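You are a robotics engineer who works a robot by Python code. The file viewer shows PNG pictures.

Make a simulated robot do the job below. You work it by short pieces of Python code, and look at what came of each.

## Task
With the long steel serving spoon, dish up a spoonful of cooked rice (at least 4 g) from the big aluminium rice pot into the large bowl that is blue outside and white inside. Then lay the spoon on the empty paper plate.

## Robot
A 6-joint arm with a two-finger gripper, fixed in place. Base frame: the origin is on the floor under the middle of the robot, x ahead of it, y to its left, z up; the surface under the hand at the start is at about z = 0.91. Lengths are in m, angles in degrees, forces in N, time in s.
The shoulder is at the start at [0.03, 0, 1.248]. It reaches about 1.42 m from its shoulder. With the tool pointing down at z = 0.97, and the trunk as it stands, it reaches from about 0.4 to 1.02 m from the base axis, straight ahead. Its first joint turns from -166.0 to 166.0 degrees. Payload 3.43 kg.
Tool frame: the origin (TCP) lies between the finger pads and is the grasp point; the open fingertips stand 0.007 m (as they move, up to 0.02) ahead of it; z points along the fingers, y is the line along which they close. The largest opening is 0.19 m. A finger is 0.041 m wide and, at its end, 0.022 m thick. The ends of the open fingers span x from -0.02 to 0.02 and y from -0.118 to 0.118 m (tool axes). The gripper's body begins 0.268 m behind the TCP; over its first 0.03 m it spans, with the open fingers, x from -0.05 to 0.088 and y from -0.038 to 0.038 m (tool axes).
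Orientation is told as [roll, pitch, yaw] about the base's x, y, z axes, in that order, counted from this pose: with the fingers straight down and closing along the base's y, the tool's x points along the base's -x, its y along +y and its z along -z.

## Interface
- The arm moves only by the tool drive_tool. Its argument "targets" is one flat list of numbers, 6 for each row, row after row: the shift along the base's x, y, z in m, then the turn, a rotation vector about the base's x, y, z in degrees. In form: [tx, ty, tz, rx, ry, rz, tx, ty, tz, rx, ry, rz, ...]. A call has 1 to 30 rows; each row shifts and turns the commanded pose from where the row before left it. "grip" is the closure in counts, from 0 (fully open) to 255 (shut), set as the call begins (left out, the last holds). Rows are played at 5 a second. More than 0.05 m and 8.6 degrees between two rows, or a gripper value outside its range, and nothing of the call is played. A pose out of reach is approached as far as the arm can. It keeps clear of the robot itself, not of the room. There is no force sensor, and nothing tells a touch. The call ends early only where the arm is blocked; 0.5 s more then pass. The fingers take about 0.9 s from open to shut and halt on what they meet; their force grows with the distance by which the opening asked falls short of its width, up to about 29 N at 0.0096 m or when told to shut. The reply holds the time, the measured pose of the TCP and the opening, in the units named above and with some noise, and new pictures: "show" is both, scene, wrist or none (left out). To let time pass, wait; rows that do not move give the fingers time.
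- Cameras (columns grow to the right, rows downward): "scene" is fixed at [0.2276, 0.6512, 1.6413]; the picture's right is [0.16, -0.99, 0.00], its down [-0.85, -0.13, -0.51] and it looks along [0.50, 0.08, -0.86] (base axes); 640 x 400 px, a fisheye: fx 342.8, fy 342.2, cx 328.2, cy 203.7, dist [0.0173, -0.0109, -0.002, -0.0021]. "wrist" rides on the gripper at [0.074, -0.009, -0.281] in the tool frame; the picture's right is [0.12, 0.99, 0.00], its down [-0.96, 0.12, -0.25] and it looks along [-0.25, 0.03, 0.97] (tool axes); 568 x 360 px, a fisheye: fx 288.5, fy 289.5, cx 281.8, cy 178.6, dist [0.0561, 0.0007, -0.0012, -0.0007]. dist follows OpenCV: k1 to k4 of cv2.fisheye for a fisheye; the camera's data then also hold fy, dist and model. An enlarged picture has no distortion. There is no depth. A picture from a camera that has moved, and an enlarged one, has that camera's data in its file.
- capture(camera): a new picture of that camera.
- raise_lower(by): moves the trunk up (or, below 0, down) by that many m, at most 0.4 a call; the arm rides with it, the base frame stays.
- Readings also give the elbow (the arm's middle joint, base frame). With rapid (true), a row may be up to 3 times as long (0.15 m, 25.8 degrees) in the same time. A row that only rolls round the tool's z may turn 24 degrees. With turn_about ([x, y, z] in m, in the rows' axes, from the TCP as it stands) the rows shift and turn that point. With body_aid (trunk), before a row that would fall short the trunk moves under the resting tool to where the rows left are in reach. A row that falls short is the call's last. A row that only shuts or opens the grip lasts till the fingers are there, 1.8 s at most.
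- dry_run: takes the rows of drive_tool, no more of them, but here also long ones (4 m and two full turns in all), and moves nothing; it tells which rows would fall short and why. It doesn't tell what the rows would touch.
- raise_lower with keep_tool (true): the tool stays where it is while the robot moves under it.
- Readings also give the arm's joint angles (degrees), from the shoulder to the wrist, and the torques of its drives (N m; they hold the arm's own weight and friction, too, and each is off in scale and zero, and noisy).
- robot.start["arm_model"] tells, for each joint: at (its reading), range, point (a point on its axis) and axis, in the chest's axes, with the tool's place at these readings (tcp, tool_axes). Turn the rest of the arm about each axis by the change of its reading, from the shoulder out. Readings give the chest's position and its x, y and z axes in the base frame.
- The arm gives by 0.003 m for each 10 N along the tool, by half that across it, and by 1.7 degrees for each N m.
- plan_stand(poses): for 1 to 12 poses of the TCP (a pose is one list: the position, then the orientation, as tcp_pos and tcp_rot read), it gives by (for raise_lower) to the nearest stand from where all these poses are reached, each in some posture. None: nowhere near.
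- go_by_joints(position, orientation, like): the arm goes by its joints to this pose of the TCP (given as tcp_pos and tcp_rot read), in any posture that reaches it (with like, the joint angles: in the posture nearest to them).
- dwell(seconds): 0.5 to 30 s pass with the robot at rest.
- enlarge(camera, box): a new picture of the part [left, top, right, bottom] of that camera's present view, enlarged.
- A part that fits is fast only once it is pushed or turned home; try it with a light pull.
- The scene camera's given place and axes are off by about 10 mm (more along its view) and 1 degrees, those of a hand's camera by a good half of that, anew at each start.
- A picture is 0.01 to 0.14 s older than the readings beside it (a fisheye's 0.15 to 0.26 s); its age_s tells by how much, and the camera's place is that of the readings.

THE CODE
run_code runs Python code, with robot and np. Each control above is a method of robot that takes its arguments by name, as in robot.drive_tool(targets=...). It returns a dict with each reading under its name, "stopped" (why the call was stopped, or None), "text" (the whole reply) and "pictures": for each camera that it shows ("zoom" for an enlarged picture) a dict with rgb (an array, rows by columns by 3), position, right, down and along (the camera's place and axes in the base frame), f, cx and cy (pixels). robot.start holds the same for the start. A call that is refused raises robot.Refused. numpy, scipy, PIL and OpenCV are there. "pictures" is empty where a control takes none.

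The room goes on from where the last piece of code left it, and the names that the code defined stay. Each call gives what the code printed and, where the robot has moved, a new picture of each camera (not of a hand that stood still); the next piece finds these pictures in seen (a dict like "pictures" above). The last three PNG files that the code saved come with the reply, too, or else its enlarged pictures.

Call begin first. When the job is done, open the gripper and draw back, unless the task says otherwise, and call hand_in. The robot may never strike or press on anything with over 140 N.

Request:
begin()

```text
The code runs in /workdir/runs/start0.
time: 0.0
tcp_pos: [0.5703, 0.2491, 1.1854]
tcp_rot: [0.0, 0.0, 0.1]
opening: 0.19
joint angles: [-24.8, 16.2, 0.0, 104.5, 0.0, 59.3, 24.8]
joint torques: [0.6, -32.05, 1.17, -14.09, 0.0, 0.12, 0.03]
elbow: [0.2148, 0.0877, 1.7828]
trunk travel left (down, up): [-0.225, 0.215]
chest position: [0.0004, -0.0007, 1.2474]
chest axes: [[1.0, -0.0001, -0.0006], [0.0001, 1.0, -0.0001], [0.0006, 0.0001, 1.0]]
at 0 s; pictures: scene, wrist
```

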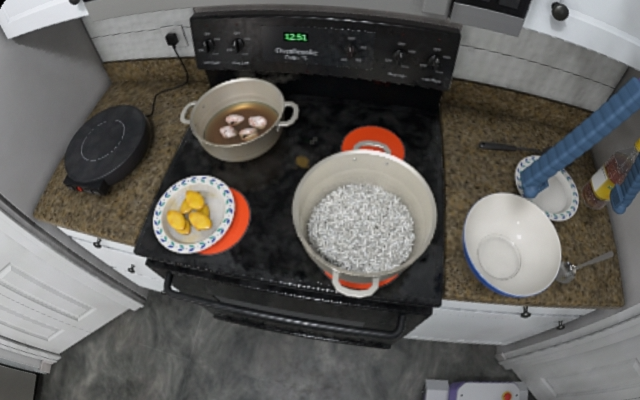

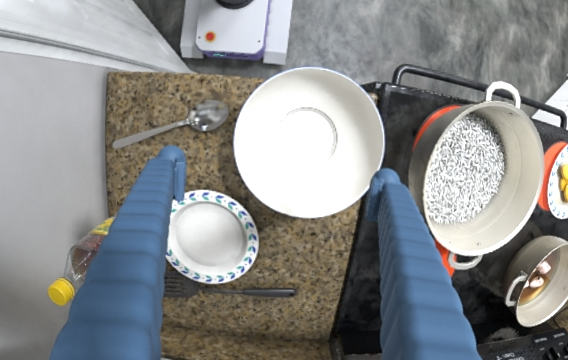

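```python
import numpy as np, cv2, PIL.Image as I
print(robot.start.keys())
for k,v in robot.start.items():
    if k!='pictures': print(k,v)
for c,p in robot.start['pictures'].items():
    print(c,{k:v for k,v in p.items() if k!='rgb'})
z1=robot.enlarge(camera='wrist',box=[90,60,270,190])
z2=robot.enlarge(camera='scene',box=[450,130,640,320])
z3=robot.enlarge(camera='scene',box=[270,120,460,310])
for z in (z1,z2,z3): print({k:v for k,v in z['pictures']['zoom'].items() if k!='rgb'}, z['pictures']['zoom']['rgb'].shape)
```

```text
dict_keys(['stopped', 'text', 'time', 'tcp_pos', 'tcp_rot', 'opening', 'joint angles', 'joint torques', 'elbow', 'trunk travel left (down, up)', 'chest position', 'chest axes', 'pictures', 'arm_model'])
stopped None
text time: 0.0
tcp_pos: [0.5703, 0.2491, 1.1854]
tcp_rot: [0.0, 0.0, 0.1]
opening: 0.19
joint angles: [-24.8, 16.2, 0.0, 104.5, 0.0, 59.3, 24.8]
joint torques: [0.6, -32.05, 1.17, -14.09, 0.0, 0.12, 0.03]
elbow: [0.2148, 0.0877, 1.7828]
trunk travel left (down, up): [-0.225, 0.215]
chest position: [0.0004, -0.0007, 1.2474]
chest axes: [[1.0, -0.0001, -0.0006], [0.0001, 1.0, -0.0001], [0.0006, 0.0001, 1.0]]
time 0.0
tcp_pos [0.5703, 0.2491, 1.1854]
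tcp_rot [0.0, 0.0, 0.1]
opening 0.19
joint angles [-24.8, 16.2, 0.0, 104.5, 0.0, 59.3, 24.8]
joint torques [0.6, -32.05, 1.17, -14.09, 0.0, 0.12, 0.03]
elbow [0.2148, 0.0877, 1.7828]
trunk travel left (down, up) [-0.225, 0.215]
chest position [0.0004, -0.0007, 1.2474]
chest axes [[1.0, -0.0001, -0.0006], [0.0001, 1.0, -0.0001], [0.0006, 0.0001, 1.0]]
arm_model {'at': [-24.82, 16.21, 0.0, 104.46, 0.0, 59.34, 24.82], 'range': [[-164.0, 164.0], [-84.0, 118.0], [0.0, 0.0], [2.0, 147.0], [-164.0, 164.0], [-115.0, 115.0], [-172.0, 172.0]], 'point': [[0.0293, -0.0001, -0.1765], [0.0292, -0.0001, 0.0015], [0.0724, 0.02, 0.1658], [0.2125, 0.0848, 0.5364], [0.3408, 0.1441, 0.505], [0.5691, 0.2497, 0.3561], [0.5692, 0.2497, 0.2861]], 'axis': [[0.0006, 0.0001, -1.0], [-0.4198, 0.9076, -0.0002], [0.0, 0.0, 0.0], [-0.4198, 0.9076, -0.0002], [0.781, 0.3611, -0.5095], [-0.4198, 0.9076, -0.0002], [0.0006, 0.0001, -1.0]], 'slides': [False, False, False, False, False, False, False], 'tcp': [0.5694, 0.2498, -0.0589], 'tool_axes': [[-1.0, -0.0001, -0.0006], [-0.0001, 1.0, 0.0001], [0.0006, 0.0001, -1.0]]}
scene {'position': array([0.2276, 0.6512, 1.6413]), 'right': array([ 0.1555, -0.9878,  0.    ]), 'down': array([-0.8513, -0.134 , -0.5072]), 'along': array([ 0.501 ,  0.0789, -0.8618]), 'f': 342.8, 'cx': 328.2, 'cy': 203.7, 'fy': 342.2, 'dist': array([ 0.0173, -0.0109, -0.002 , -0.0021]), 'model': 'fisheye', 'age_s': 0.181}
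wrist {'position': array([0.497 , 0.2419, 1.4667]), 'right': array([-1.208e-01,  9.927e-01,  4.000e-04]), 'down': array([0.9619, 0.117 , 0.2468]), 'along': array([ 0.2449,  0.0303, -0.969 ]), 'f': 288.5, 'cx': 281.8, 'cy': 178.6, 'fy': 289.5, 'dist': array([ 0.0561,  0.0007, -0.0012, -0.0007]), 'model': 'fisheye', 'age_s': 0.159}
{'position': array([0.497 , 0.2419, 1.4667]), 'right': array([-1.208e-01,  9.927e-01,  4.000e-04]), 'down': array([0.9619, 0.117 , 0.2468]), 'along': array([ 0.2449,  0.0303, -0.969 ]), 'f': 744.8, 'cx': 598.4, 'cy': 451.4, 'age_s': 0.159} (568, 568, 3)
{'position': array([0.2276, 0.6512, 1.6413]), 'right': array([ 0.1555, -0.9878,  0.    ]), 'down': array([-0.8513, -0.134 , -0.5072]), 'along': array([ 0.501 ,  0.0789, -0.8618]), 'f': 647.0, 'cx': -240.1, 'cy': 255.5, 'age_s': 0.181} (640, 640, 3)
{'position': array([0.2276, 0.6512, 1.6413]), 'right': array([ 0.1555, -0.9878,  0.    ]), 'down': array([-0.8513, -0.134 , -0.5072]), 'along': array([ 0.501 ,  0.0789, -0.8618]), 'f': 1067.5, 'cx': 191.6, 'cy': 279.8, 'age_s': 0.181} (640, 640, 3)
at 0 s; pictures: 002_zoom.png, 003_zoom.png, 004_zoom.png
```

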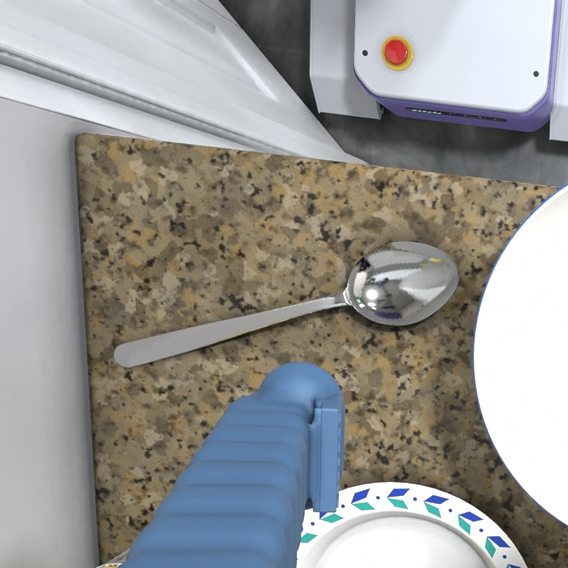

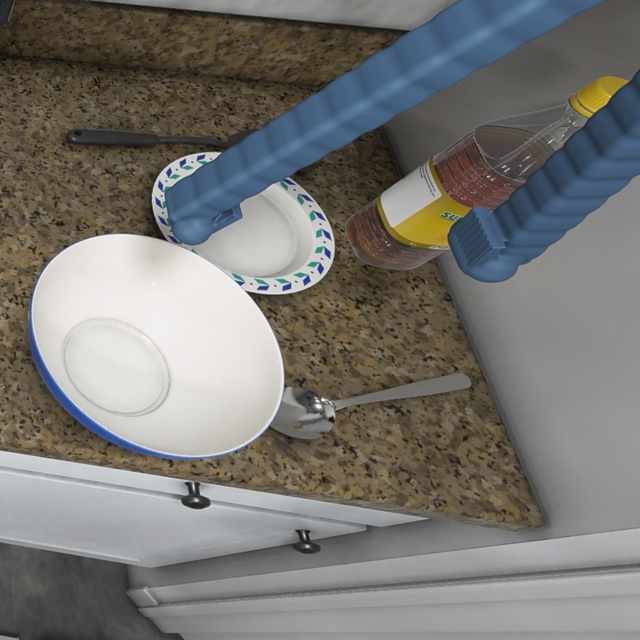

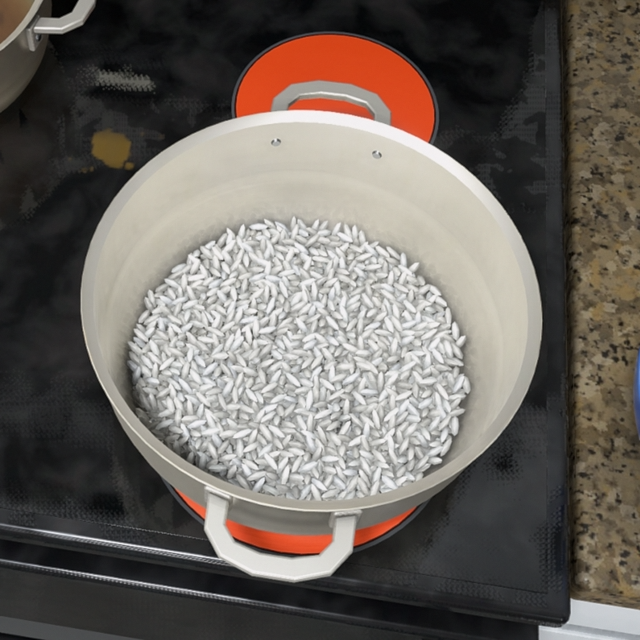

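```python
from scipy.spatial.transform import Rotation as Ro
from scipy.optimize import least_squares
np.set_printoptions(precision=4,suppress=True,linewidth=150)
def Rc(p): return np.array([p['right'],p['down'],p['along']]).T
def ray(p,u,v):
    x=(u-p['cx'])/p['f']; y=(v-p['cy'])/p.get('fy',p['f'])
    if p.get('model')=='fisheye':
        rd=np.hypot(x,y); th=rd; k=p['dist']
        for _ in range(20): th=rd/(1+k[0]*th**2+k[1]*th**4+k[2]*th**6+k[3]*th**8)
        d=np.array([np.sin(th)*x/max(rd,1e-9),np.sin(th)*y/max(rd,1e-9),np.cos(th)])
    else: d=np.array([x,y,1.])
    d=Rc(p)@d
    return np.array(p['position']),d/np.linalg.norm(d)
def proj(p,P):
    P=np.atleast_2d(P); q=(P-p['position'])@Rc(p)
    if p.get('model')=='fisheye':
        r=np.hypot(q[:,0],q[:,1]); th=np.arctan2(r,q[:,2]); k=p['dist']
        rd=th*(1+k[0]*th**2+k[1]*th**4+k[2]*th**6+k[3]*th**8)
        x=q[:,0]/r*rd; y=q[:,1]/r*rd
    else: x=q[:,0]/q[:,2]; y=q[:,1]/q[:,2]
    return np.c_[p['cx']+p['f']*x,p['cy']+p.get('fy',p['f'])*y]
def onz(p,u,v,z):
    o,d=ray(p,u,v); return o+d*(z-o[2])/d[2]
def tri(*obs):
    A=np.zeros((3,3));b=np.zeros(3);rs=[ray(*o) for o in obs]
    for o,d in rs:
        M=np.eye(3)-np.outer(d,d);A+=M;b+=M@o
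    P=np.linalg.solve(A,b)
    return P,np.array([np.linalg.norm(np.cross(P-o,d)) for o,d in rs])
S0=robot.start['pictures']['scene'];W0=robot.start['pictures']['wrist']
Z1,Z2,Z3=[z['pictures']['zoom'] for z in (z1,z2,z3)]
print('handle end',tri((Z1,114,356),(Z2,471,381)))
print('neck',tri((Z1,345,298),(Z2,335,405)))
print('counter corner',tri((Z1,77,135),(Z2,543,523)))
print('spatula end',tri((W0,296,292),(Z2,68,136)))
print('bowl bottom',tri((W0,306,133),(Z2,116,366)))
print('pot near handle',tri((W0,504,85),(Z3,283,572)))
print('pot far handle',tri((W0,464,267),(Z3,332,88)))
print('cap',tri((W0,60,293),(Z2,610,88)))
for u,v in [(208,236),(210,191),(258,238),(215,283)]: print('plate',onz(W0,u,v,0.925))
```

```text
handle end (array([ 0.596 , -0.0872,  0.9506]), array([0.0057, 0.0057]))
neck (array([0.5382, 0.0751, 0.9594]), array([0.0031, 0.0031]))
counter corner (array([ 0.4537, -0.1187,  0.932 ]), array([0.0055, 0.0055]))
spatula end (array([0.8804, 0.3209, 0.9493]), array([0.0053, 0.0053]))
bowl bottom (array([0.5436, 0.2938, 0.9514]), array([0.0056, 0.0056]))
pot near handle (array([0.3949, 0.6238, 1.0342]), array([0.0037, 0.0037]))
pot far handle (array([0.7413, 0.6291, 1.0455]), array([0.006, 0.006]))
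cap (array([0.7228, 0.0119, 1.2462]), array([0.0041, 0.0041]))
plate [0.776  0.1196 0.925 ]
plate [0.6764 0.1197 0.925 ]
plate [0.7656 0.2251 0.925 ]
plate [0.8931 0.1382 0.925 ]
at 0 s; pictures: none, as the robot has not moved
```

```python
R0=np.diag([-1.,1,-1])
def RfromRPY(rpy): return Ro.from_euler('xyz',rpy,degrees=True).as_matrix()@R0
def RPY(R): return Ro.from_matrix(R@R0.T).as_euler('xyz',degrees=True)
class St: pass
st=St(); st.p=np.array([0.570,0.2495,1.1855]); st.R=RfromRPY([0,0,0]); st.last=robot.start
def rows_to(p0,Ra,p1,Rb,dp=0.03,da=6.,nmin=1):
    rv=Ro.from_matrix(Rb@Ra.T).as_rotvec(degrees=True); d=np.array(p1)-p0
    n=max(nmin,int(np.ceil(max(np.linalg.norm(d)/dp,np.linalg.norm(rv)/da))))
    return [list(d/n)+list(rv/n)]*n
def play(rows,grip=None,show='none',verbose=True):
    r=None
    for i in range(0,len(rows),30):
        ch=rows[i:i+30]; kw=dict(targets=[float(x) for row in ch for x in row])
        if grip is not None: kw['grip']=int(grip)
        if i+30>=len(rows) and show!='none': kw['show']=show
        r=robot.drive_tool(**kw)
        for row in ch:
            st.p=st.p+np.array(row[:3]); st.R=Ro.from_rotvec(row[3:],degrees=True).as_matrix()@st.R
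        st.last=r
        if r['stopped']:
            print('STOPPED',r['text']); st.p=np.array(r['tcp_pos']); st.R=RfromRPY(r['tcp_rot']); raise RuntimeError('stopped')
    if verbose: print('cmd',st.p,RPY(st.R).round(1),'meas',r['tcp_pos'],r['tcp_rot'],'open',r['opening'],'q',r['joint angles'])
    return r
def move(p=None,rpy=None,R=None,dp=0.03,da=6.,grip=None,show='none',nmin=1,verbose=True):
    p=st.p if p is None else np.array(p,float)
    R=(st.R if rpy is None else RfromRPY(rpy)) if R is None else R
    return play(rows_to(st.p,st.R,p,R,dp,da,nmin),grip,show,verbose)
views=[]
def snap(name=None):
    robot.dwell(seconds=0.5)
    r=robot.capture(camera='wrist'); p=dict(r['pictures']['wrist']); p['tcp']=np.array(r['tcp_pos']) if 'tcp_pos' in r else None; p['rot']=r.get('tcp_rot')
    views.append(p)
    if name: I.fromarray(p['rgb']).resize((1136,720),I.LANCZOS).save(name)
    return p
snap()
print(views[0]['tcp'],views[0]['rot'])
move([0.50,0.13,1.19]); snap('a.png')
move([0.56,0.42,1.22]); snap('b.png')
move([0.57,0.63,1.22]); snap('c.png')
print(st.last['text'])
```

```text
None None
cmd [0.5  0.13 1.19] [0. 0. 0.] meas [0.5027, 0.1287, 1.1915] [0.0, 0.0, 0.1] open 0.19 q [-15.4, 6.2, 0.0, 117.6, 0.0, 56.2, 15.4]
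cmd [0.56 0.42 1.22] [0. 0. 0.] meas [0.5609, 0.4232, 1.2198] [-0.5, 0.1, -0.1] open 0.19 q [-38.8, 23.1, 0.0, 88.8, -0.3, 68.5, 38.9]
cmd [0.57 0.63 1.22] [0. 0. 0.] meas [0.5717, 0.6295, 1.2211] [-0.3, 0.1, -0.1] open 0.19 q [-49.4, 40.0, 0.0, 58.5, -0.2, 81.8, 49.4]
time: 8.2
tcp_pos: [0.5717, 0.6295, 1.2211]
tcp_rot: [-0.3, 0.1, -0.1]
opening: 0.19
joint angles: [-49.4, 40.0, 0.0, 58.5, -0.2, 81.8, 49.4]
joint torques: [-0.25, -50.41, 0.75, -15.07, 0.09, 0.27, 0.11]
elbow: [0.29, 0.3046, 1.6556]
joints allow a turn about the tool's z of: [120.0, -220.0]
trunk travel left (down, up): [-0.225, 0.215]
chest position: [0.0004, -0.001, 1.2474]
chest axes: [[1.0, 0.0, -0.0006], [0.0, 1.0, 0.0002], [0.0006, -0.0002, 1.0]]
at 9 s; pictures: scene, wrist, a.png, b.png, c.png
```

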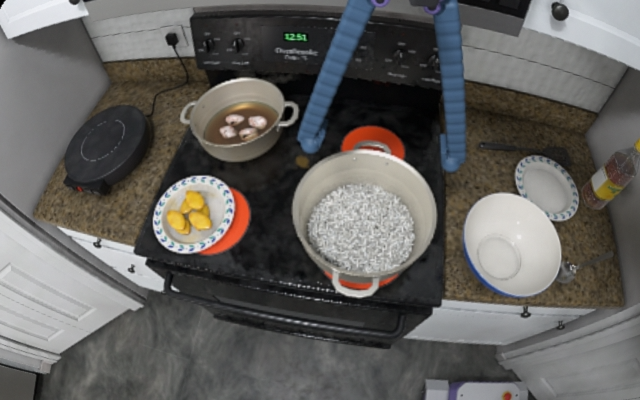

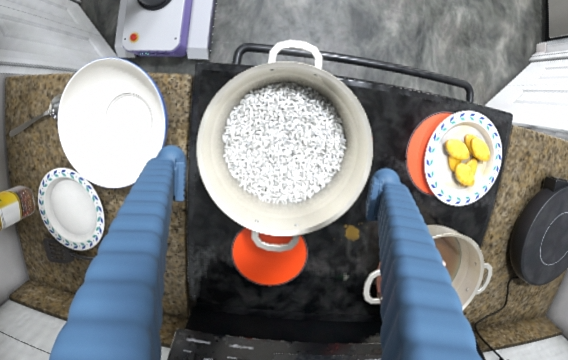

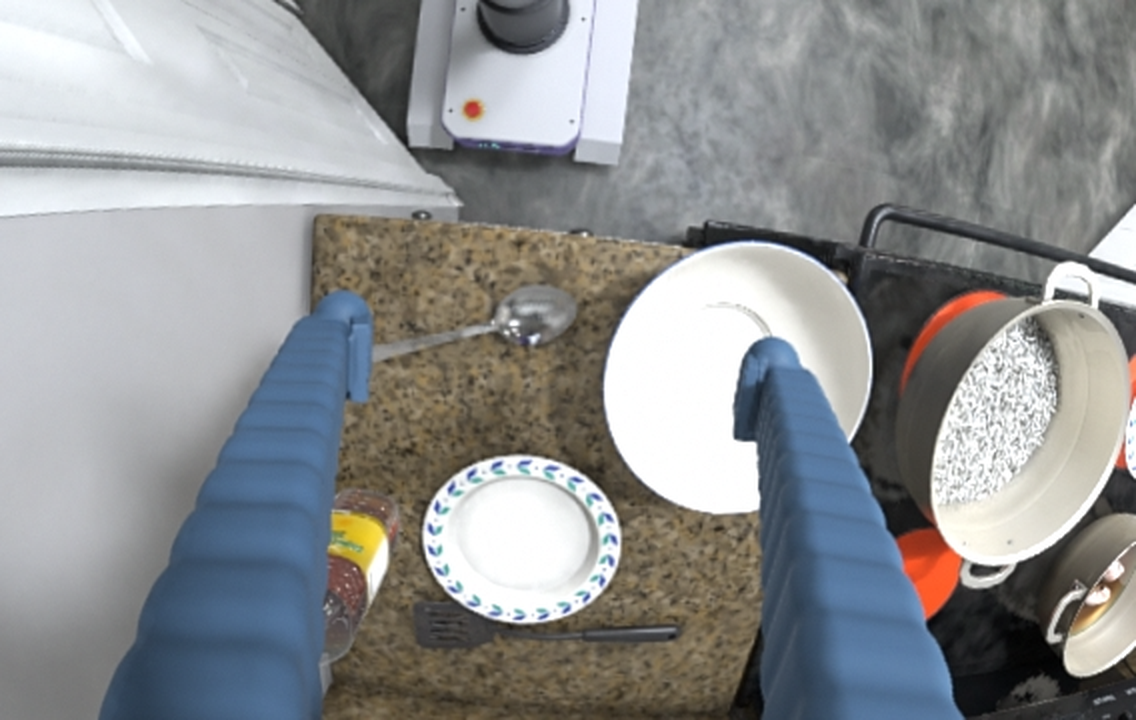

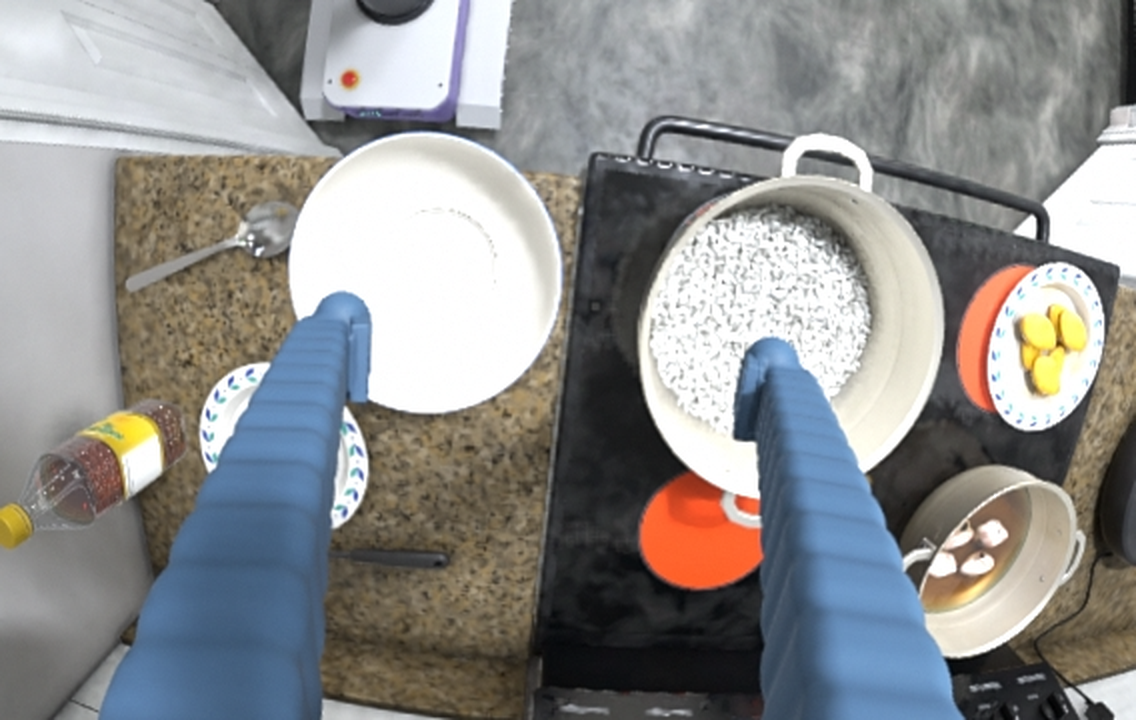

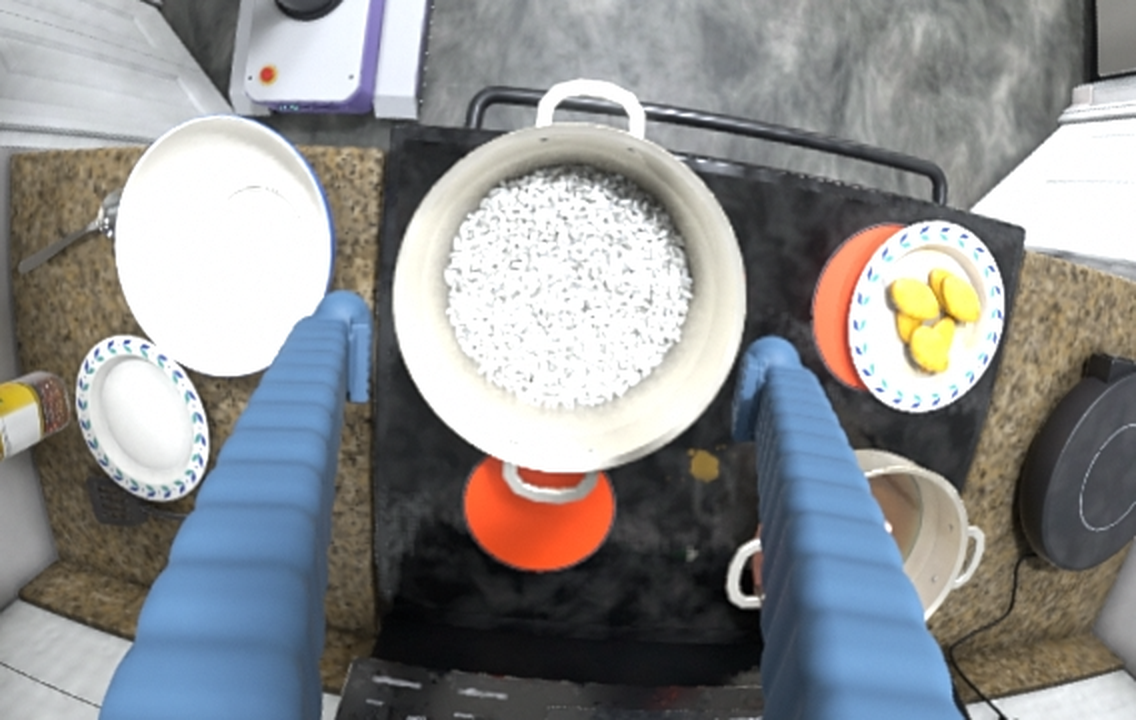

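```python
CT=np.array([0.074,-0.009,-0.281])
zs=[]
def zoom(box,cam='wrist',name=None,keep=True):
    r=robot.enlarge(camera=cam,box=list(box)); p=dict(r['pictures']['zoom']); p['cam']=cam
    if keep: zs.append(p)
    if name: I.fromarray(p['rgb']).save(name)
    return p
for z in (1.3,1.35,1.4,1.45): print(z,onz(S0,520,35,z),onz(S0,450,22,z),onz(S0,525,30,z),onz(S0,560,12,z))
P1=zoom([180,30,390,260],name='a.png')
move([0.50,0.56,1.17]); snap()
P2=zoom([200,50,440,300],name='b.png')
move([0.53,0.70,1.17]); snap()
P3=zoom([130,30,370,280],name='c.png')
for p in (P1,P2,P3): print({k:v for k,v in p.items() if k!='rgb'},p['rgb'].shape)
```

```text
1.3 [0.9187 0.332  1.3   ] [0.9011 0.4998 1.3   ] [0.9529 0.3091 1.3   ] [1.1552 0.1293 1.3   ]
1.35 [0.8175 0.3788 1.35  ] [0.8024 0.522  1.35  ] [0.8466 0.3592 1.35  ] [1.0193 0.2058 1.35  ]
1.4 [0.7162 0.4256 1.4   ] [0.7038 0.5442 1.4   ] [0.7404 0.4093 1.4   ] [0.8834 0.2822 1.4   ]
1.45 [0.615  0.4723 1.45  ] [0.6051 0.5664 1.45  ] [0.6341 0.4595 1.45  ] [0.7475 0.3587 1.45  ]
cmd [0.5  0.56 1.17] [0. 0. 0.] meas [0.4972, 0.5586, 1.1728] [0.2, -0.2, 0.0] open 0.19 q [-50.1, 29.0, 0.0, 85.2, 0.0, 65.5, 50.1]
cmd [0.53 0.7  1.17] [0. 0. 0.] meas [0.5303, 0.699, 1.1717] [-0.4, 0.2, 0.1] open 0.19 q [-54.5, 44.5, 0.0, 56.1, -0.1, 79.8, 54.6]
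{'position': array([0.4987, 0.6215, 1.4997]), 'right': array([-0.1188,  0.9929, -0.0008]), 'down': array([0.9625, 0.1154, 0.2453]), 'along': array([ 0.2436,  0.0284, -0.9694]), 'f': 646.7, 'cx': 275.0, 'cy': 374.2, 'age_s': 0.19, 'cam': 'wrist'} (568, 568, 3)
{'position': array([0.4253, 0.5518, 1.4546]), 'right': array([-0.1202,  0.9928, -0.0014]), 'down': array([0.962 , 0.1168, 0.2465]), 'along': array([ 0.2449,  0.0284, -0.9691]), 'f': 567.3, 'cx': 190.0, 'cy': 293.0, 'age_s': 0.162, 'cam': 'wrist'} (568, 568, 3)
{'position': array([0.4571, 0.692 , 1.453 ]), 'right': array([-0.1191,  0.9929, -0.0023]), 'down': array([0.9626, 0.116 , 0.2445]), 'along': array([ 0.2431,  0.0269, -0.9696]), 'f': 567.8, 'cx': 363.7, 'cy': 343.8, 'age_s': 0.167, 'cam': 'wrist'} (568, 568, 3)
at 12 s; pictures: scene, wrist, a.png, b.png, c.png
```

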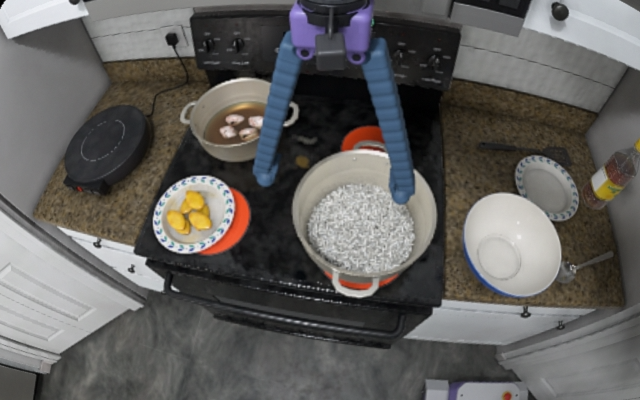

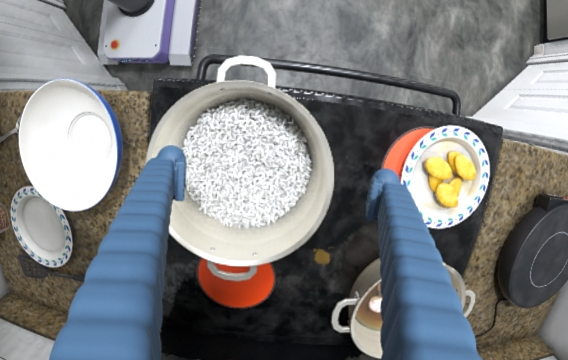

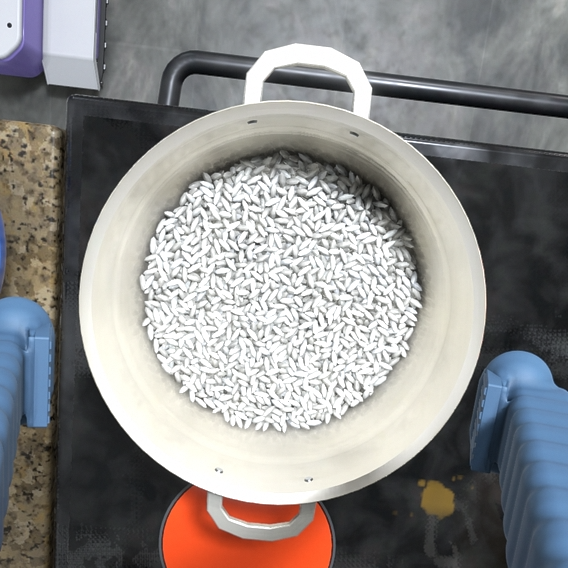

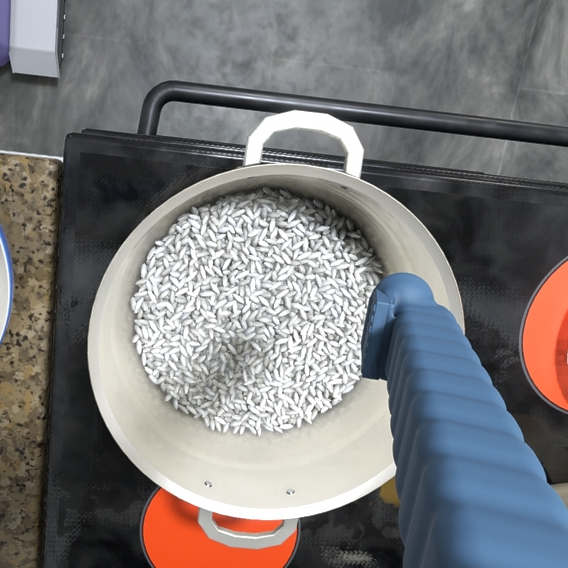

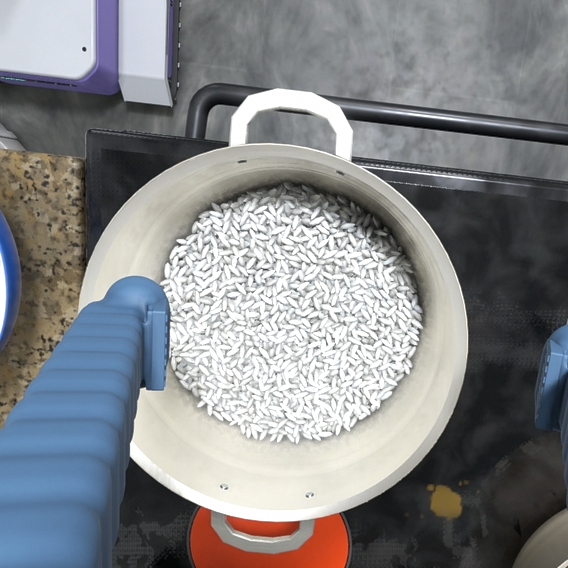

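```python
move([0.52,0.40,1.20]); move([0.52,0.18,1.17]); snap()
C1=zoom([140,80,340,330],name='a.png')
move([0.52,0.14,1.15],rpy=[0,0,-40]); snap()
C2=zoom([160,60,400,300],name='b.png')
move([0.52,0.10,1.13],rpy=[0,0,-70]); snap()
C3=zoom([160,60,400,300],name='c.png')
```

```text
cmd [0.52 0.4  1.2 ] [0. 0. 0.] meas [0.5198, 0.3997, 1.2033] [0.1, 0.1, 0.0] open 0.19 q [-39.3, 18.8, 0.0, 97.9, 0.1, 63.2, 39.2]
cmd [0.52 0.18 1.17] [0. 0. 0.] meas [0.5189, 0.1792, 1.1725] [0.5, 0.2, -0.1] open 0.19 q [-19.7, 10.0, 0.0, 115.6, 0.6, 54.3, 19.4]
cmd [0.52 0.14 1.15] [  0.   0. -40.] meas [0.5208, 0.1396, 1.1503] [0.2, 0.2, -40.0] open 0.19 q [-15.8, 10.2, 0.0, 118.5, 0.3, 51.2, 55.6]
cmd [0.52 0.1  1.13] [  0.   0. -70.] meas [0.5206, 0.1013, 1.1317] [-0.3, 0.4, -69.9] open 0.19 q [-11.3, 10.8, 0.0, 120.8, 0.4, 48.6, 80.9]
at 22 s; pictures: scene, wrist, a.png, b.png, c.png
```

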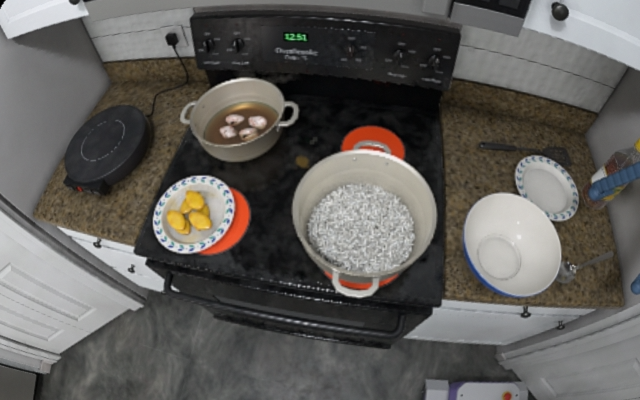

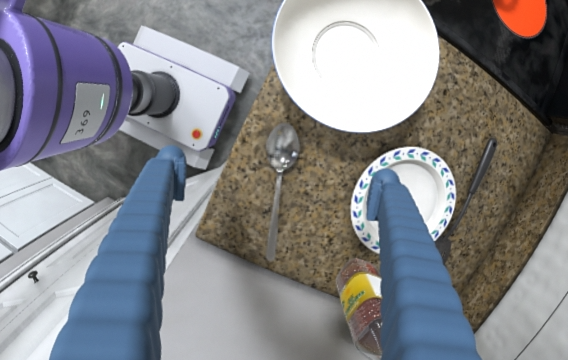

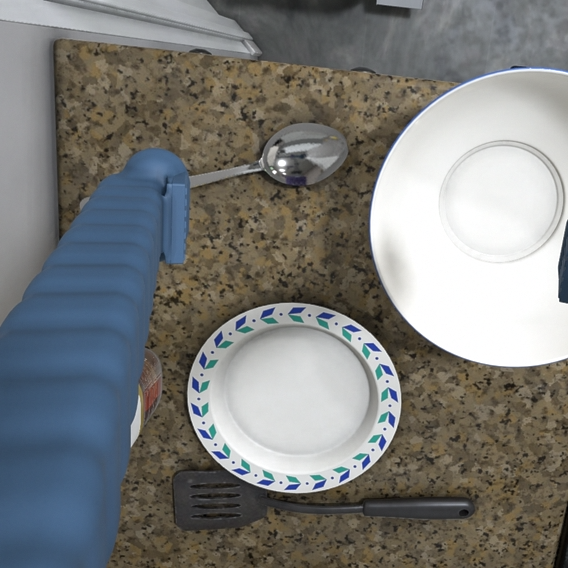

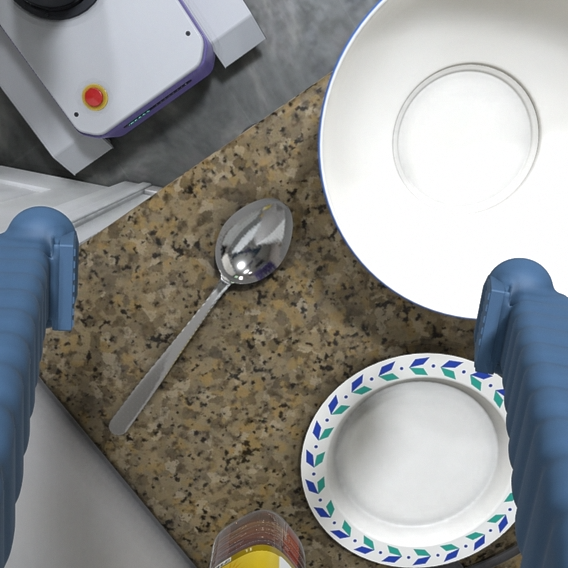

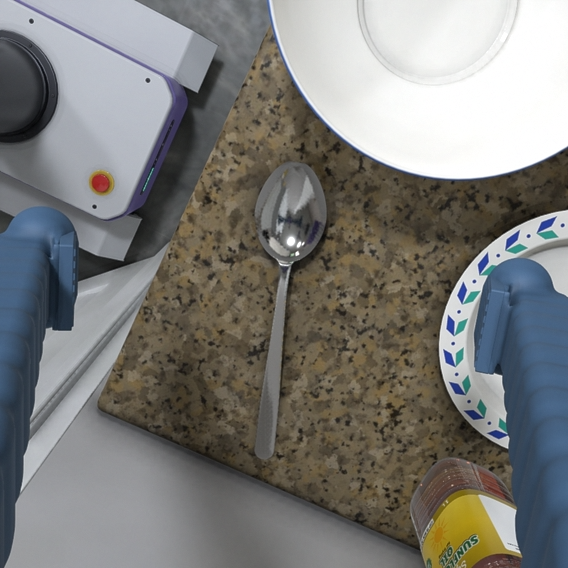

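```python
move([0.53,0.16,1.12],rpy=[0,0,-110],grip=60); snap()
C4=zoom([160,100,400,340],name='a.png')
move([0.60,0.10,1.10],rpy=[0,0,-70]); snap()
C5=zoom([110,50,350,290],name='b.png')
move([0.47,0.04,1.08],rpy=[0,0,-70]); snap()
C6=zoom([200,40,440,280],name='c.png')
```

```text
cmd [0.53 0.16 1.12] [   0.    0. -110.] meas [0.5309, 0.1606, 1.1208] [0.1, -0.1, -110.1] open 0.1454 q [-18.0, 13.4, 0.0, 118.6, -0.4, 48.0, 128.3]
cmd [0.6 0.1 1.1] [  0.   0. -70.] meas [0.6001, 0.1013, 1.1004] [0.0, 0.3, -70.0] open 0.1454 q [-9.7, 19.1, 0.0, 112.9, 0.5, 48.0, 79.4]
cmd [0.47 0.04 1.08] [  0.   0. -70.] meas [0.4696, 0.0396, 1.0804] [0.1, 0.0, -70.1] open 0.1454 q [-5.1, 9.2, 0.0, 132.1, 0.0, 38.6, 75.1]
at 29 s; pictures: scene, wrist, a.png, b.png, c.png
```

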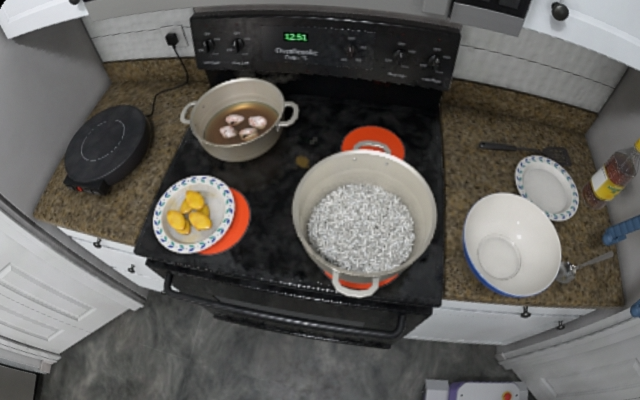

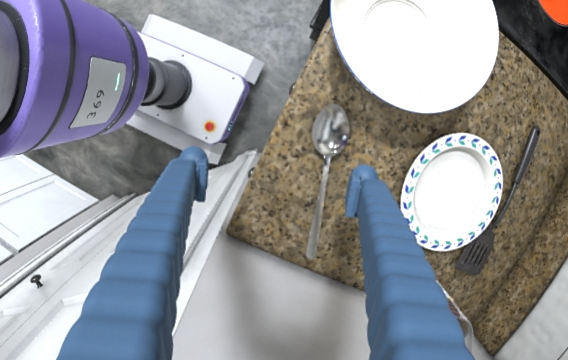

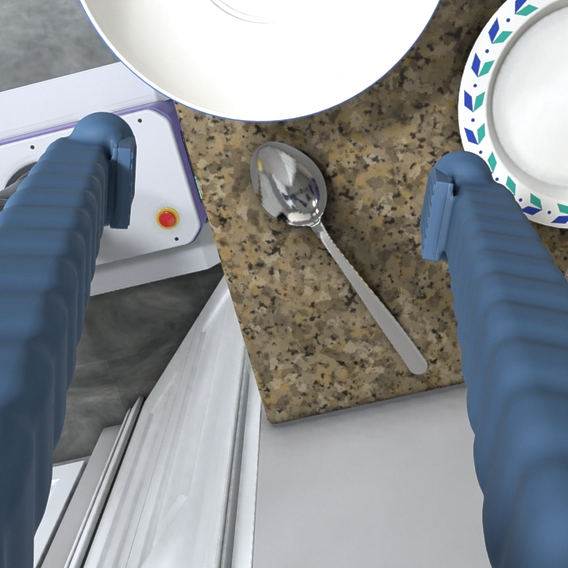

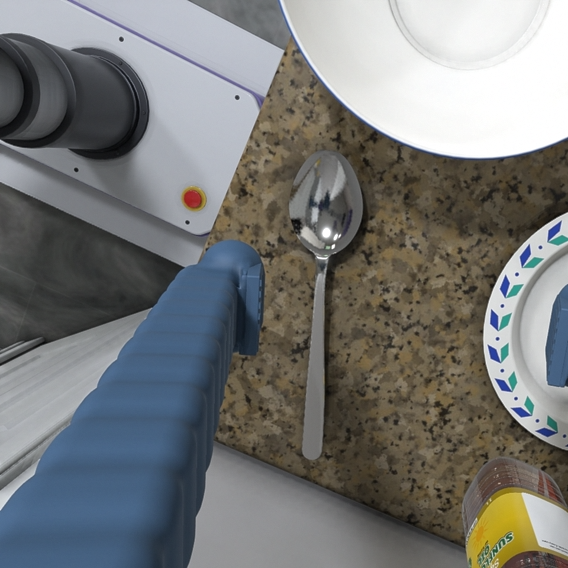

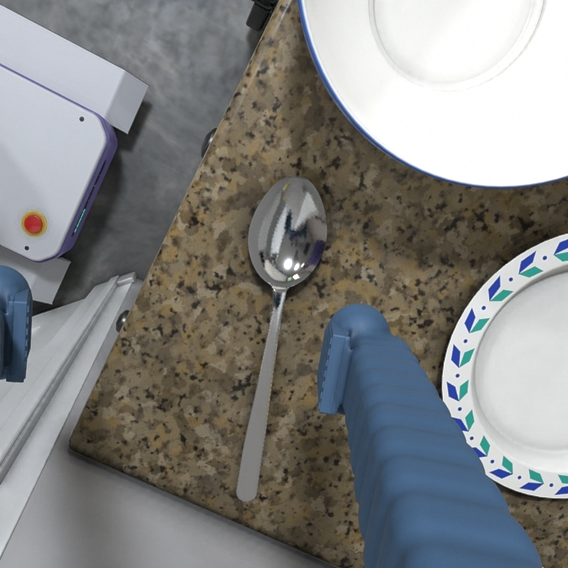

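```python
sift=cv2.SIFT_create(4000,contrastThreshold=0.02)
def feats(p):
    if 'kp' not in p:
        k,d=sift.detectAndCompute(cv2.cvtColor(p['rgb'],cv2.COLOR_RGB2GRAY),None); p['kp']=np.array([x.pt for x in k]); p['de']=d
    return p['kp'],p['de']
def match(a,b,ratio=0.75):
    ka,da=feats(a);kb,db=feats(b)
    m=cv2.BFMatcher().knnMatch(da,db,k=2); g=[(x.queryIdx,x.trainIdx) for x,y in m if x.distance<ratio*y.distance]
    g=np.array(g); return ka[g[:,0]],kb[g[:,1]]
def corr(p,x,e=None):
    q={k:v for k,v in p.items()}; R=Rc(p); pos=p['position']+R@x[3:6]; R=R@Ro.from_rotvec(x[:3]).as_matrix()
    if e is not None: pos=pos+e[3:]; R=Ro.from_rotvec(e[:3]).as_matrix()@R
    q['position']=pos;q['right'],q['down'],q['along']=R.T; return q
def rays(p,uv):
    d=np.c_[(uv[:,0]-p['cx'])/p['f'],(uv[:,1]-p['cy'])/p['f'],np.ones(len(uv))]@Rc(p).T
    return d/np.linalg.norm(d,axis=1)[:,None]
def plane(p,uv,z):
    d=rays(p,uv); return p['position']+d*((z-p['position'][2])/d[:,2])[:,None]
CV=[Z1,C1,C2,C3,C4,C5,C6]
pairs=[]
for i in range(len(CV)):
    for j in range(i+1,len(CV)):
        a,b=match(CV[i],CV[j]); A=plane(CV[i],a,0.91);B=plane(CV[j],b,0.91)
        ok=(np.linalg.norm(A-B,axis=1)<0.03)&(A[:,0]>0.45)&(A[:,1]>-0.13)
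        a,b=a[ok],b[ok]
        if len(a)<15: continue
        H,m=cv2.findHomography(a,b,cv2.RANSAC,1.0); m=m.ravel()>0
        idx=np.where(m)[0]; idx=np.random.permutation(idx)[:80]
        pairs.append((i,j,a[idx],b[idx])); print(i,j,m.sum(),end='; ')
def res(x):
    cs=[corr(p,x[:6],x[7+6*i:13+6*i]) for i,p in enumerate(CV)]
    r=[((plane(cs[i],a,x[6])-plane(cs[j],b,x[6]))[:,:2]/0.0006).ravel() for i,j,a,b in pairs]
    e=x[7:].reshape(-1,6)
    return np.concatenate(r+[(e[:,:3]/0.0015).ravel(),(e[:,3:]/0.0005).ravel(),x[:3]/0.01,x[3:6]/0.005])
x0=np.zeros(7+6*len(CV));x0[6]=0.91
s=least_squares(res,x0,x_scale=0.001); XC=s.x[:6]
print('\nrot',np.degrees(XC[:3]),'t',XC[3:],'z',s.x[6],'rms',np.sqrt(np.mean(s.fun**2)))
print(np.sqrt(np.diag(np.linalg.inv(s.jac.T@s.jac)))[:7])
print(s.x[7:].reshape(-1,6))
CC=[corr(p,XC,s.x[7+6*i:13+6*i]) for i,p in enumerate(CV)]
```

```text
0 1 762; 0 2 1002; 0 3 1056; 0 4 802; 0 5 721; 0 6 1062; 1 2 1007; 1 3 958; 1 4 592; 1 5 665; 1 6 783; 2 3 1428; 2 4 722; 2 5 1027; 2 6 879; 3 4 785; 3 5 1129; 3 6 963; 4 5 621; 4 6 688; 5 6 735; 
rot [0.0248 0.2537 0.5533] t [ 0.0025 -0.0028 -0.0007] z 0.905466821281185 rms 0.22830390860134292
[0.001  0.0013 0.0036 0.0004 0.0013 0.0048 0.0052]
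[[ 0.0003 -0.     -0.0012  0.     -0.     -0.0001]
 [ 0.0001  0.      0.0011 -0.0004 -0.0002 -0.0002]
 [ 0.      0.0011 -0.0001  0.0005  0.0002 -0.0001]
 [-0.0001 -0.0007 -0.0003  0.0002 -0.      0.0004]
 [-0.0007  0.0004  0.0011 -0.0003  0.0001  0.    ]
 [ 0.      0.0003 -0.0009 -0.0002 -0.0001  0.0003]
 [ 0.0002 -0.0001  0.0001  0.0001  0.     -0.0002]]
at 29 s; pictures: none, as the robot has not moved
```

```python
cZ,c1,c2,c3,c4,c5,c6=CC
print('end',tri((cZ,114,356),(c2,113,433),(c3,263,460),(c4,422,373),(c5,311,460),(c6,246,501)))
print('neck',tri((cZ,345,298),(c1,262,165),(c2,226,283),(c3,286,265),(c4,316,225),(c5,322,258),(c6,280,289)))
print('tip',tri((cZ,457,273),(c1,347,147),(c2,284,202),(c3,295,162),(c4,259,145),(c5,328,150),(c6,295,177)))
print('corner',tri((cZ,77,135),(c1,55,41),(c3,99,407),(c4,270,424),(c6,69,449)))
print('edge',onz(c3,410,540,.905),onz(c3,200,452,.905),onz(c6,320,562,.905),onz(cZ,100,560,.905))
d=np.array([-0.337,0.941,0])
Rg=RfromRPY([0,0,-70])
move([0.52,0.08,1.08])
Rt=Ro.from_rotvec(-28*np.array([0,1,0]),degrees=True).as_matrix()@Rg
print(RPY(Rt),Rt[:,2])
print(robot.dry_run(targets=[float(x) for r in rows_to(st.p,st.R,[0.50,0.08,1.03],Rt) for x in r])['text'])
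```

```text
end (array([ 0.6021, -0.1017,  0.9104]), array([0.0014, 0.0004, 0.0009, 0.0005, 0.001 , 0.0006]))
neck (array([0.5381, 0.0725, 0.9272]), array([0.0002, 0.0013, 0.001 , 0.0006, 0.0006, 0.0005, 0.0011]))
tip (array([0.5095, 0.1495, 0.927 ]), array([0.0024, 0.0026, 0.0012, 0.0015, 0.0014, 0.001 , 0.0018]))
corner (array([ 0.4486, -0.1252,  0.9037]), array([0.0007, 0.0003, 0.0012, 0.0007, 0.0015]))
edge [ 0.7664 -0.1193  0.905 ] [ 0.5489 -0.1238  0.905 ] [ 0.6914 -0.1281  0.905 ] [ 0.7687 -0.124   0.905 ]
cmd [0.52 0.08 1.08] [  0.   0. -70.] meas [0.5206, 0.0791, 1.0805] [-0.3, -0.2, -70.0] open 0.1454 q [-9.3, 13.9, 0.0, 124.8, -0.3, 41.5, 79.6]
[ 26.5487  -9.2399 -72.1843] [ 0.4695  0.     -0.8829]
would fall short: row 4, 5 (row 4: joint 3 at its end (1 is at the shoulder); short by 0.006 m and 3.0 degrees; the last pose is in reach with the trunk moved by -0.15 m; with body_aid the robot looks for a place from which the rows are in reach)
at 30 s; pictures: scene, wrist
```

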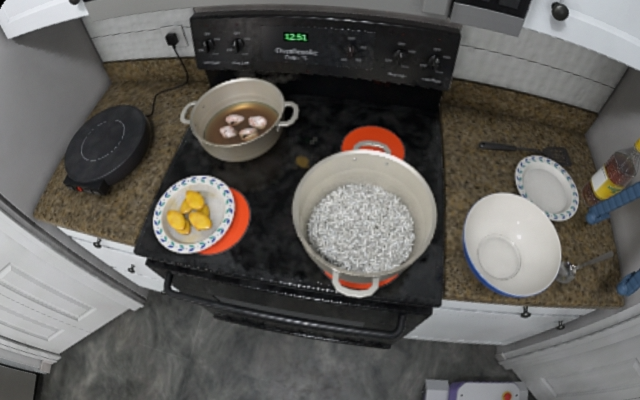

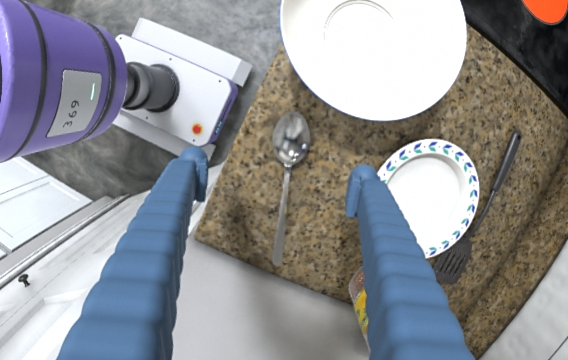

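```python
def rot(v,a): return Ro.from_rotvec(np.array(v,float)/np.linalg.norm(v)*a,degrees=True).as_matrix()
def dry(p,R):
    t=robot.dry_run(targets=[float(x) for r in rows_to(st.p,st.R,p,R,0.05,8) for x in r])['text']; print(t); return t
def boxaround(P,half):
    w=corr(views[-1],XC); u,v=proj(w,P)[0]; u=np.clip(u,half,568-half); v=np.clip(v,half,360-half)
    return [int(u-half),int(v-half),int(u+half),int(v+half)]
Rt=rot([0,1,0],-22)@Rg
dry([0.53,0.05,1.03],Rt)
move([0.53,0.05,1.03],R=Rt); snap()
C7=zoom(boxaround([0.56,0.02,0.92],115),name='a.png')
move([0.54,0.08,1.07],R=Rg)
Rt=rot([1,0,0],-28)@Rg
print(Rt[:,2]); dry([0.54,0.08,1.06],Rt)
move([0.54,0.08,1.06],R=Rt); snap()
C8=zoom(boxaround([0.56,0.02,0.92],115),name='b.png')
```

```text
would fall short: row 3 (row 3: joint 3 at its end (1 is at the shoulder); short by 0.006 m and 2.0 degrees; the last pose is in reach with the trunk moved by -0.05 m; with body_aid the robot looks for a place from which the rows are in reach)
cmd [0.53 0.05 1.03] [ 20.8  -7.4 -71.4] meas [0.5303, 0.0502, 1.0345] [19.1, -6.8, -71.0] open 0.1454 q [-8.1, 10.2, 0.0, 146.1, -37.7, 4.5, 115.1]
cmd [0.54 0.08 1.07] [  0.  -0. -70.] meas [0.5386, 0.0825, 1.0743] [-1.9, 0.5, -70.0] open 0.1454 q [-9.1, 16.9, 0.0, 121.1, 0.2, 44.0, 79.0]
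[ 0.     -0.4695 -0.8829]
every row is in reach
cmd [0.54 0.08 1.06] [-10.3 -26.2 -67.6] meas [0.5396, 0.0811, 1.064] [-11.9, -25.6, -67.6] open 0.1454 q [-28.0, 25.7, 0.0, 116.0, -28.4, 57.3, 117.9]
at 37 s; pictures: scene, wrist, a.png, b.png
```

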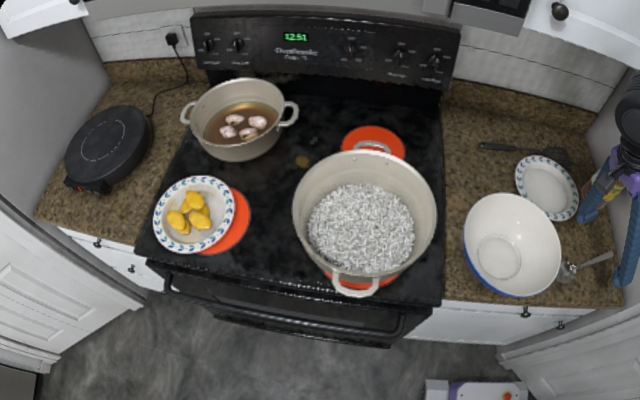

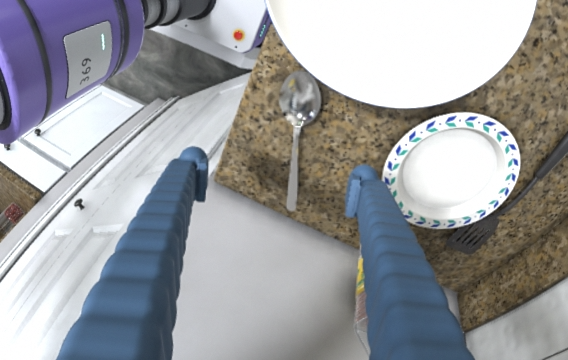

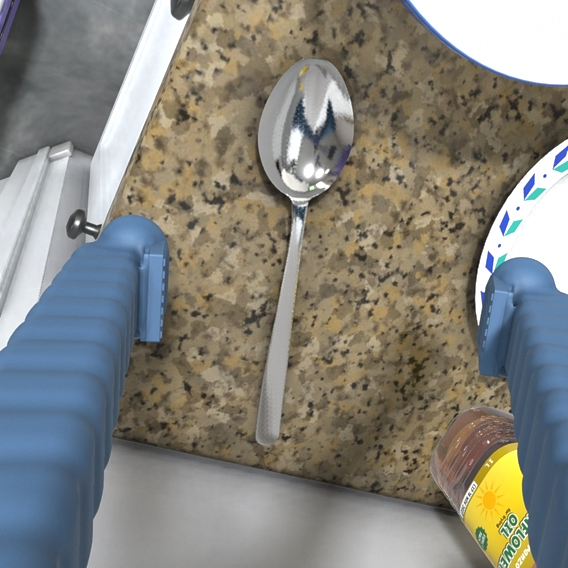

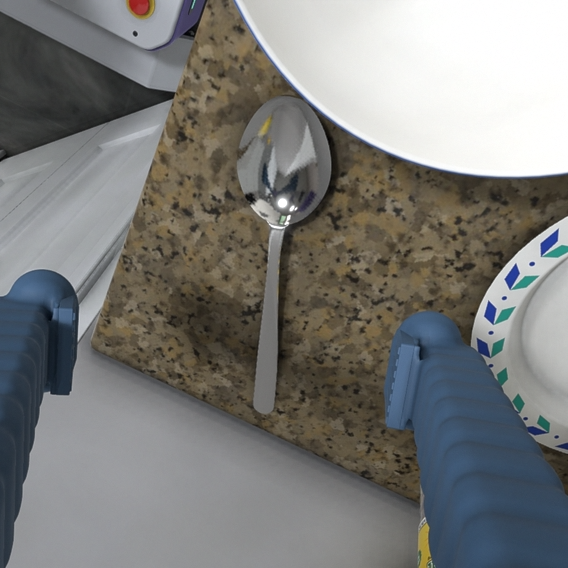

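```python
def meas(n=3):
    ps=[];Rs=[]
    for _ in range(n):
        r=robot.dwell(seconds=0.5); ps.append(r['tcp_pos']); Rs.append(RfromRPY(r['tcp_rot']))
    st.last=r
    return np.mean(ps,0),Ro.from_matrix(np.array(Rs)).mean().as_matrix()
def sync(n=3):
    st.p,st.R=meas(n); print('sync',st.p,RPY(st.R))
sync()
G1=zoom([540,60,640,300],cam='scene',name='c.png',keep=False)
CV=[Z1,C1,C2,C3,C4,C5,C6,C7,C8]
for j in (7,8):
    for i in range(j):
        a,b=match(CV[i],CV[j]); A=plane(CV[i],a,0.91);B=plane(CV[j],b,0.91)
        ok=(np.linalg.norm(A-B,axis=1)<0.03)&(A[:,0]>0.45)&(A[:,1]>-0.13)
        a,b=a[ok],b[ok]
        if len(a)<15: continue
        H,m=cv2.findHomography(a,b,cv2.RANSAC,1.0); m=m.ravel()>0
        idx=np.random.permutation(np.where(m)[0])[:80]
        pairs.append((i,j,a[idx],b[idx]))
x0=np.zeros(7+6*len(CV));x0[6]=0.91
s=least_squares(res,x0,x_scale=0.001); XC=s.x[:6]; ZC=s.x[6]
print('rot',np.degrees(XC[:3]),'t',XC[3:],'z',s.x[6],'rms',np.sqrt(np.mean(s.fun**2)))
print(np.sqrt(np.diag(np.linalg.inv(s.jac.T@s.jac)))[:7])
CC=[corr(p,XC,s.x[7+6*i:13+6*i]) for i,p in enumerate(CV)]
cZ,c1,c2,c3,c4,c5,c6,c7,c8=CC
print('end',tri((cZ,114,356),(c2,113,433),(c3,263,460),(c4,422,373),(c5,311,460),(c6,246,501),(c7,266,445),(c8,263,414)))
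print('neck',tri((cZ,345,298),(c1,262,165),(c2,226,283),(c3,286,265),(c4,316,225),(c5,322,258),(c6,280,289),(c7,300,203),(c8,277,228)))
print('tip',tri((cZ,457,273),(c1,347,147),(c2,284,202),(c3,295,162),(c4,259,145),(c5,328,150),(c6,295,177),(c7,313,58),(c8,288,96)))
p1,p2,p3=[corr(p,XC) for p in (P1,P2,P3)]
for a_,b_ in ((p1,p2),(p1,p3),(p2,p3)):
    a,b=match(a_,b_); pts=[]
    for u,v in zip(a,b):
        P,e=tri((a_,*u),(b_,*v))
        if e.max()<0.0015 and np.hypot(P[0]-0.56,P[1]-0.63)<0.11: pts.append(P)
    pts=np.array(pts); print(len(pts),np.percentile(pts[:,2],[5,25,50,75,95]))
def fitcircle(obs,x0):
    def f(x):
        return np.concatenate([[np.hypot(*(onz(p,u,v,x[2])[:2]-x[:2]))-x[3] for u,v in uv] for p,uv in obs])
    s=least_squares(f,x0); return s.x,np.abs(s.fun).max()
print('rim outer',fitcircle([(p1,[(79,300),(486,300),(290,100),(290,505)]),(p2,[(88,345),(270,163),(270,519)]),(p3,[(467,340),(280,143),(275,521)]),(corr(views[2],XC),[(319,160),(472,163),(405,87)])],[.56,.63,1.05,.14]))
print('rice',fitcircle([(p1,[(141,290),(422,290),(283,150),(280,431)]),(p2,[(132,315),(265,188),(250,434)]),(p3,[(422,320),(290,183),(290,442)])],[.56,.63,.95,.11]))
print('bowl',fitcircle([(c1,[(369,220),(520,67),(520,366)]),(c2,[(318,150),(470,318)]),(c3,[(268,5),(450,180)]),(c4,[(250,121),(82,3),(439,3)]),(c5,[(470,159),(280,3)]),(corr(W0,XC),[(233,142),(385,142),(310,67),(310,218)])],[.55,.3,1.0,.13]))
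print('plate',fitcircle([(c1,[(187,398),(402,398),(295,302),(295,493)]),(c2,[(300,460),(420,353)]),(c3,[(439,345)]),(c4,[(458,110)]),(c5,[(483,340)]),(c6,[(442,375)]),(corr(views[-1],XC),[(382,178),(521,168),(460,113)])],[.77,.13,.93,.1]))
```

```text
sync [0.5399 0.0812 1.0639] [-12.  -25.6 -67.6]
rot [0.0035 0.2349 0.7028] t [ 0.0022 -0.002  -0.0031] z 0.9086452761440046 rms 0.2388354978550891
[0.0008 0.001  0.002  0.0004 0.0005 0.0011 0.0011]
end (array([ 0.6016, -0.1029,  0.912 ]), array([0.0016, 0.0004, 0.0008, 0.0006, 0.0006, 0.0008, 0.0004, 0.0012]))
neck (array([0.5377, 0.0717, 0.9288]), array([0.0002, 0.0013, 0.0012, 0.0006, 0.0008, 0.0004, 0.001 , 0.0006, 0.0002]))
tip (array([0.5091, 0.1489, 0.9275]), array([0.0027, 0.0032, 0.0013, 0.0012, 0.0013, 0.001 , 0.001 , 0.0016, 0.0009]))
275 [0.939  0.9422 0.9438 0.9459 0.9483]
430 [0.9336 0.9369 0.939  0.9412 0.9442]
126 [0.9373 0.9404 0.9422 0.9441 0.9455]
rim outer (array([0.5699, 0.6396, 1.0376, 0.1478]), np.float64(0.0024560458218677306))
rice (array([0.5674, 0.6402, 0.9453, 0.121 ]), np.float64(0.001245644654970346))
bowl (array([0.5506, 0.3011, 1.0059, 0.1255]), np.float64(0.0012267632843067366))
plate (array([0.7809, 0.1201, 0.9272, 0.1107]), np.float64(0.0007705121666359005))
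at 38 s; pictures: scene, wrist, c.png
```

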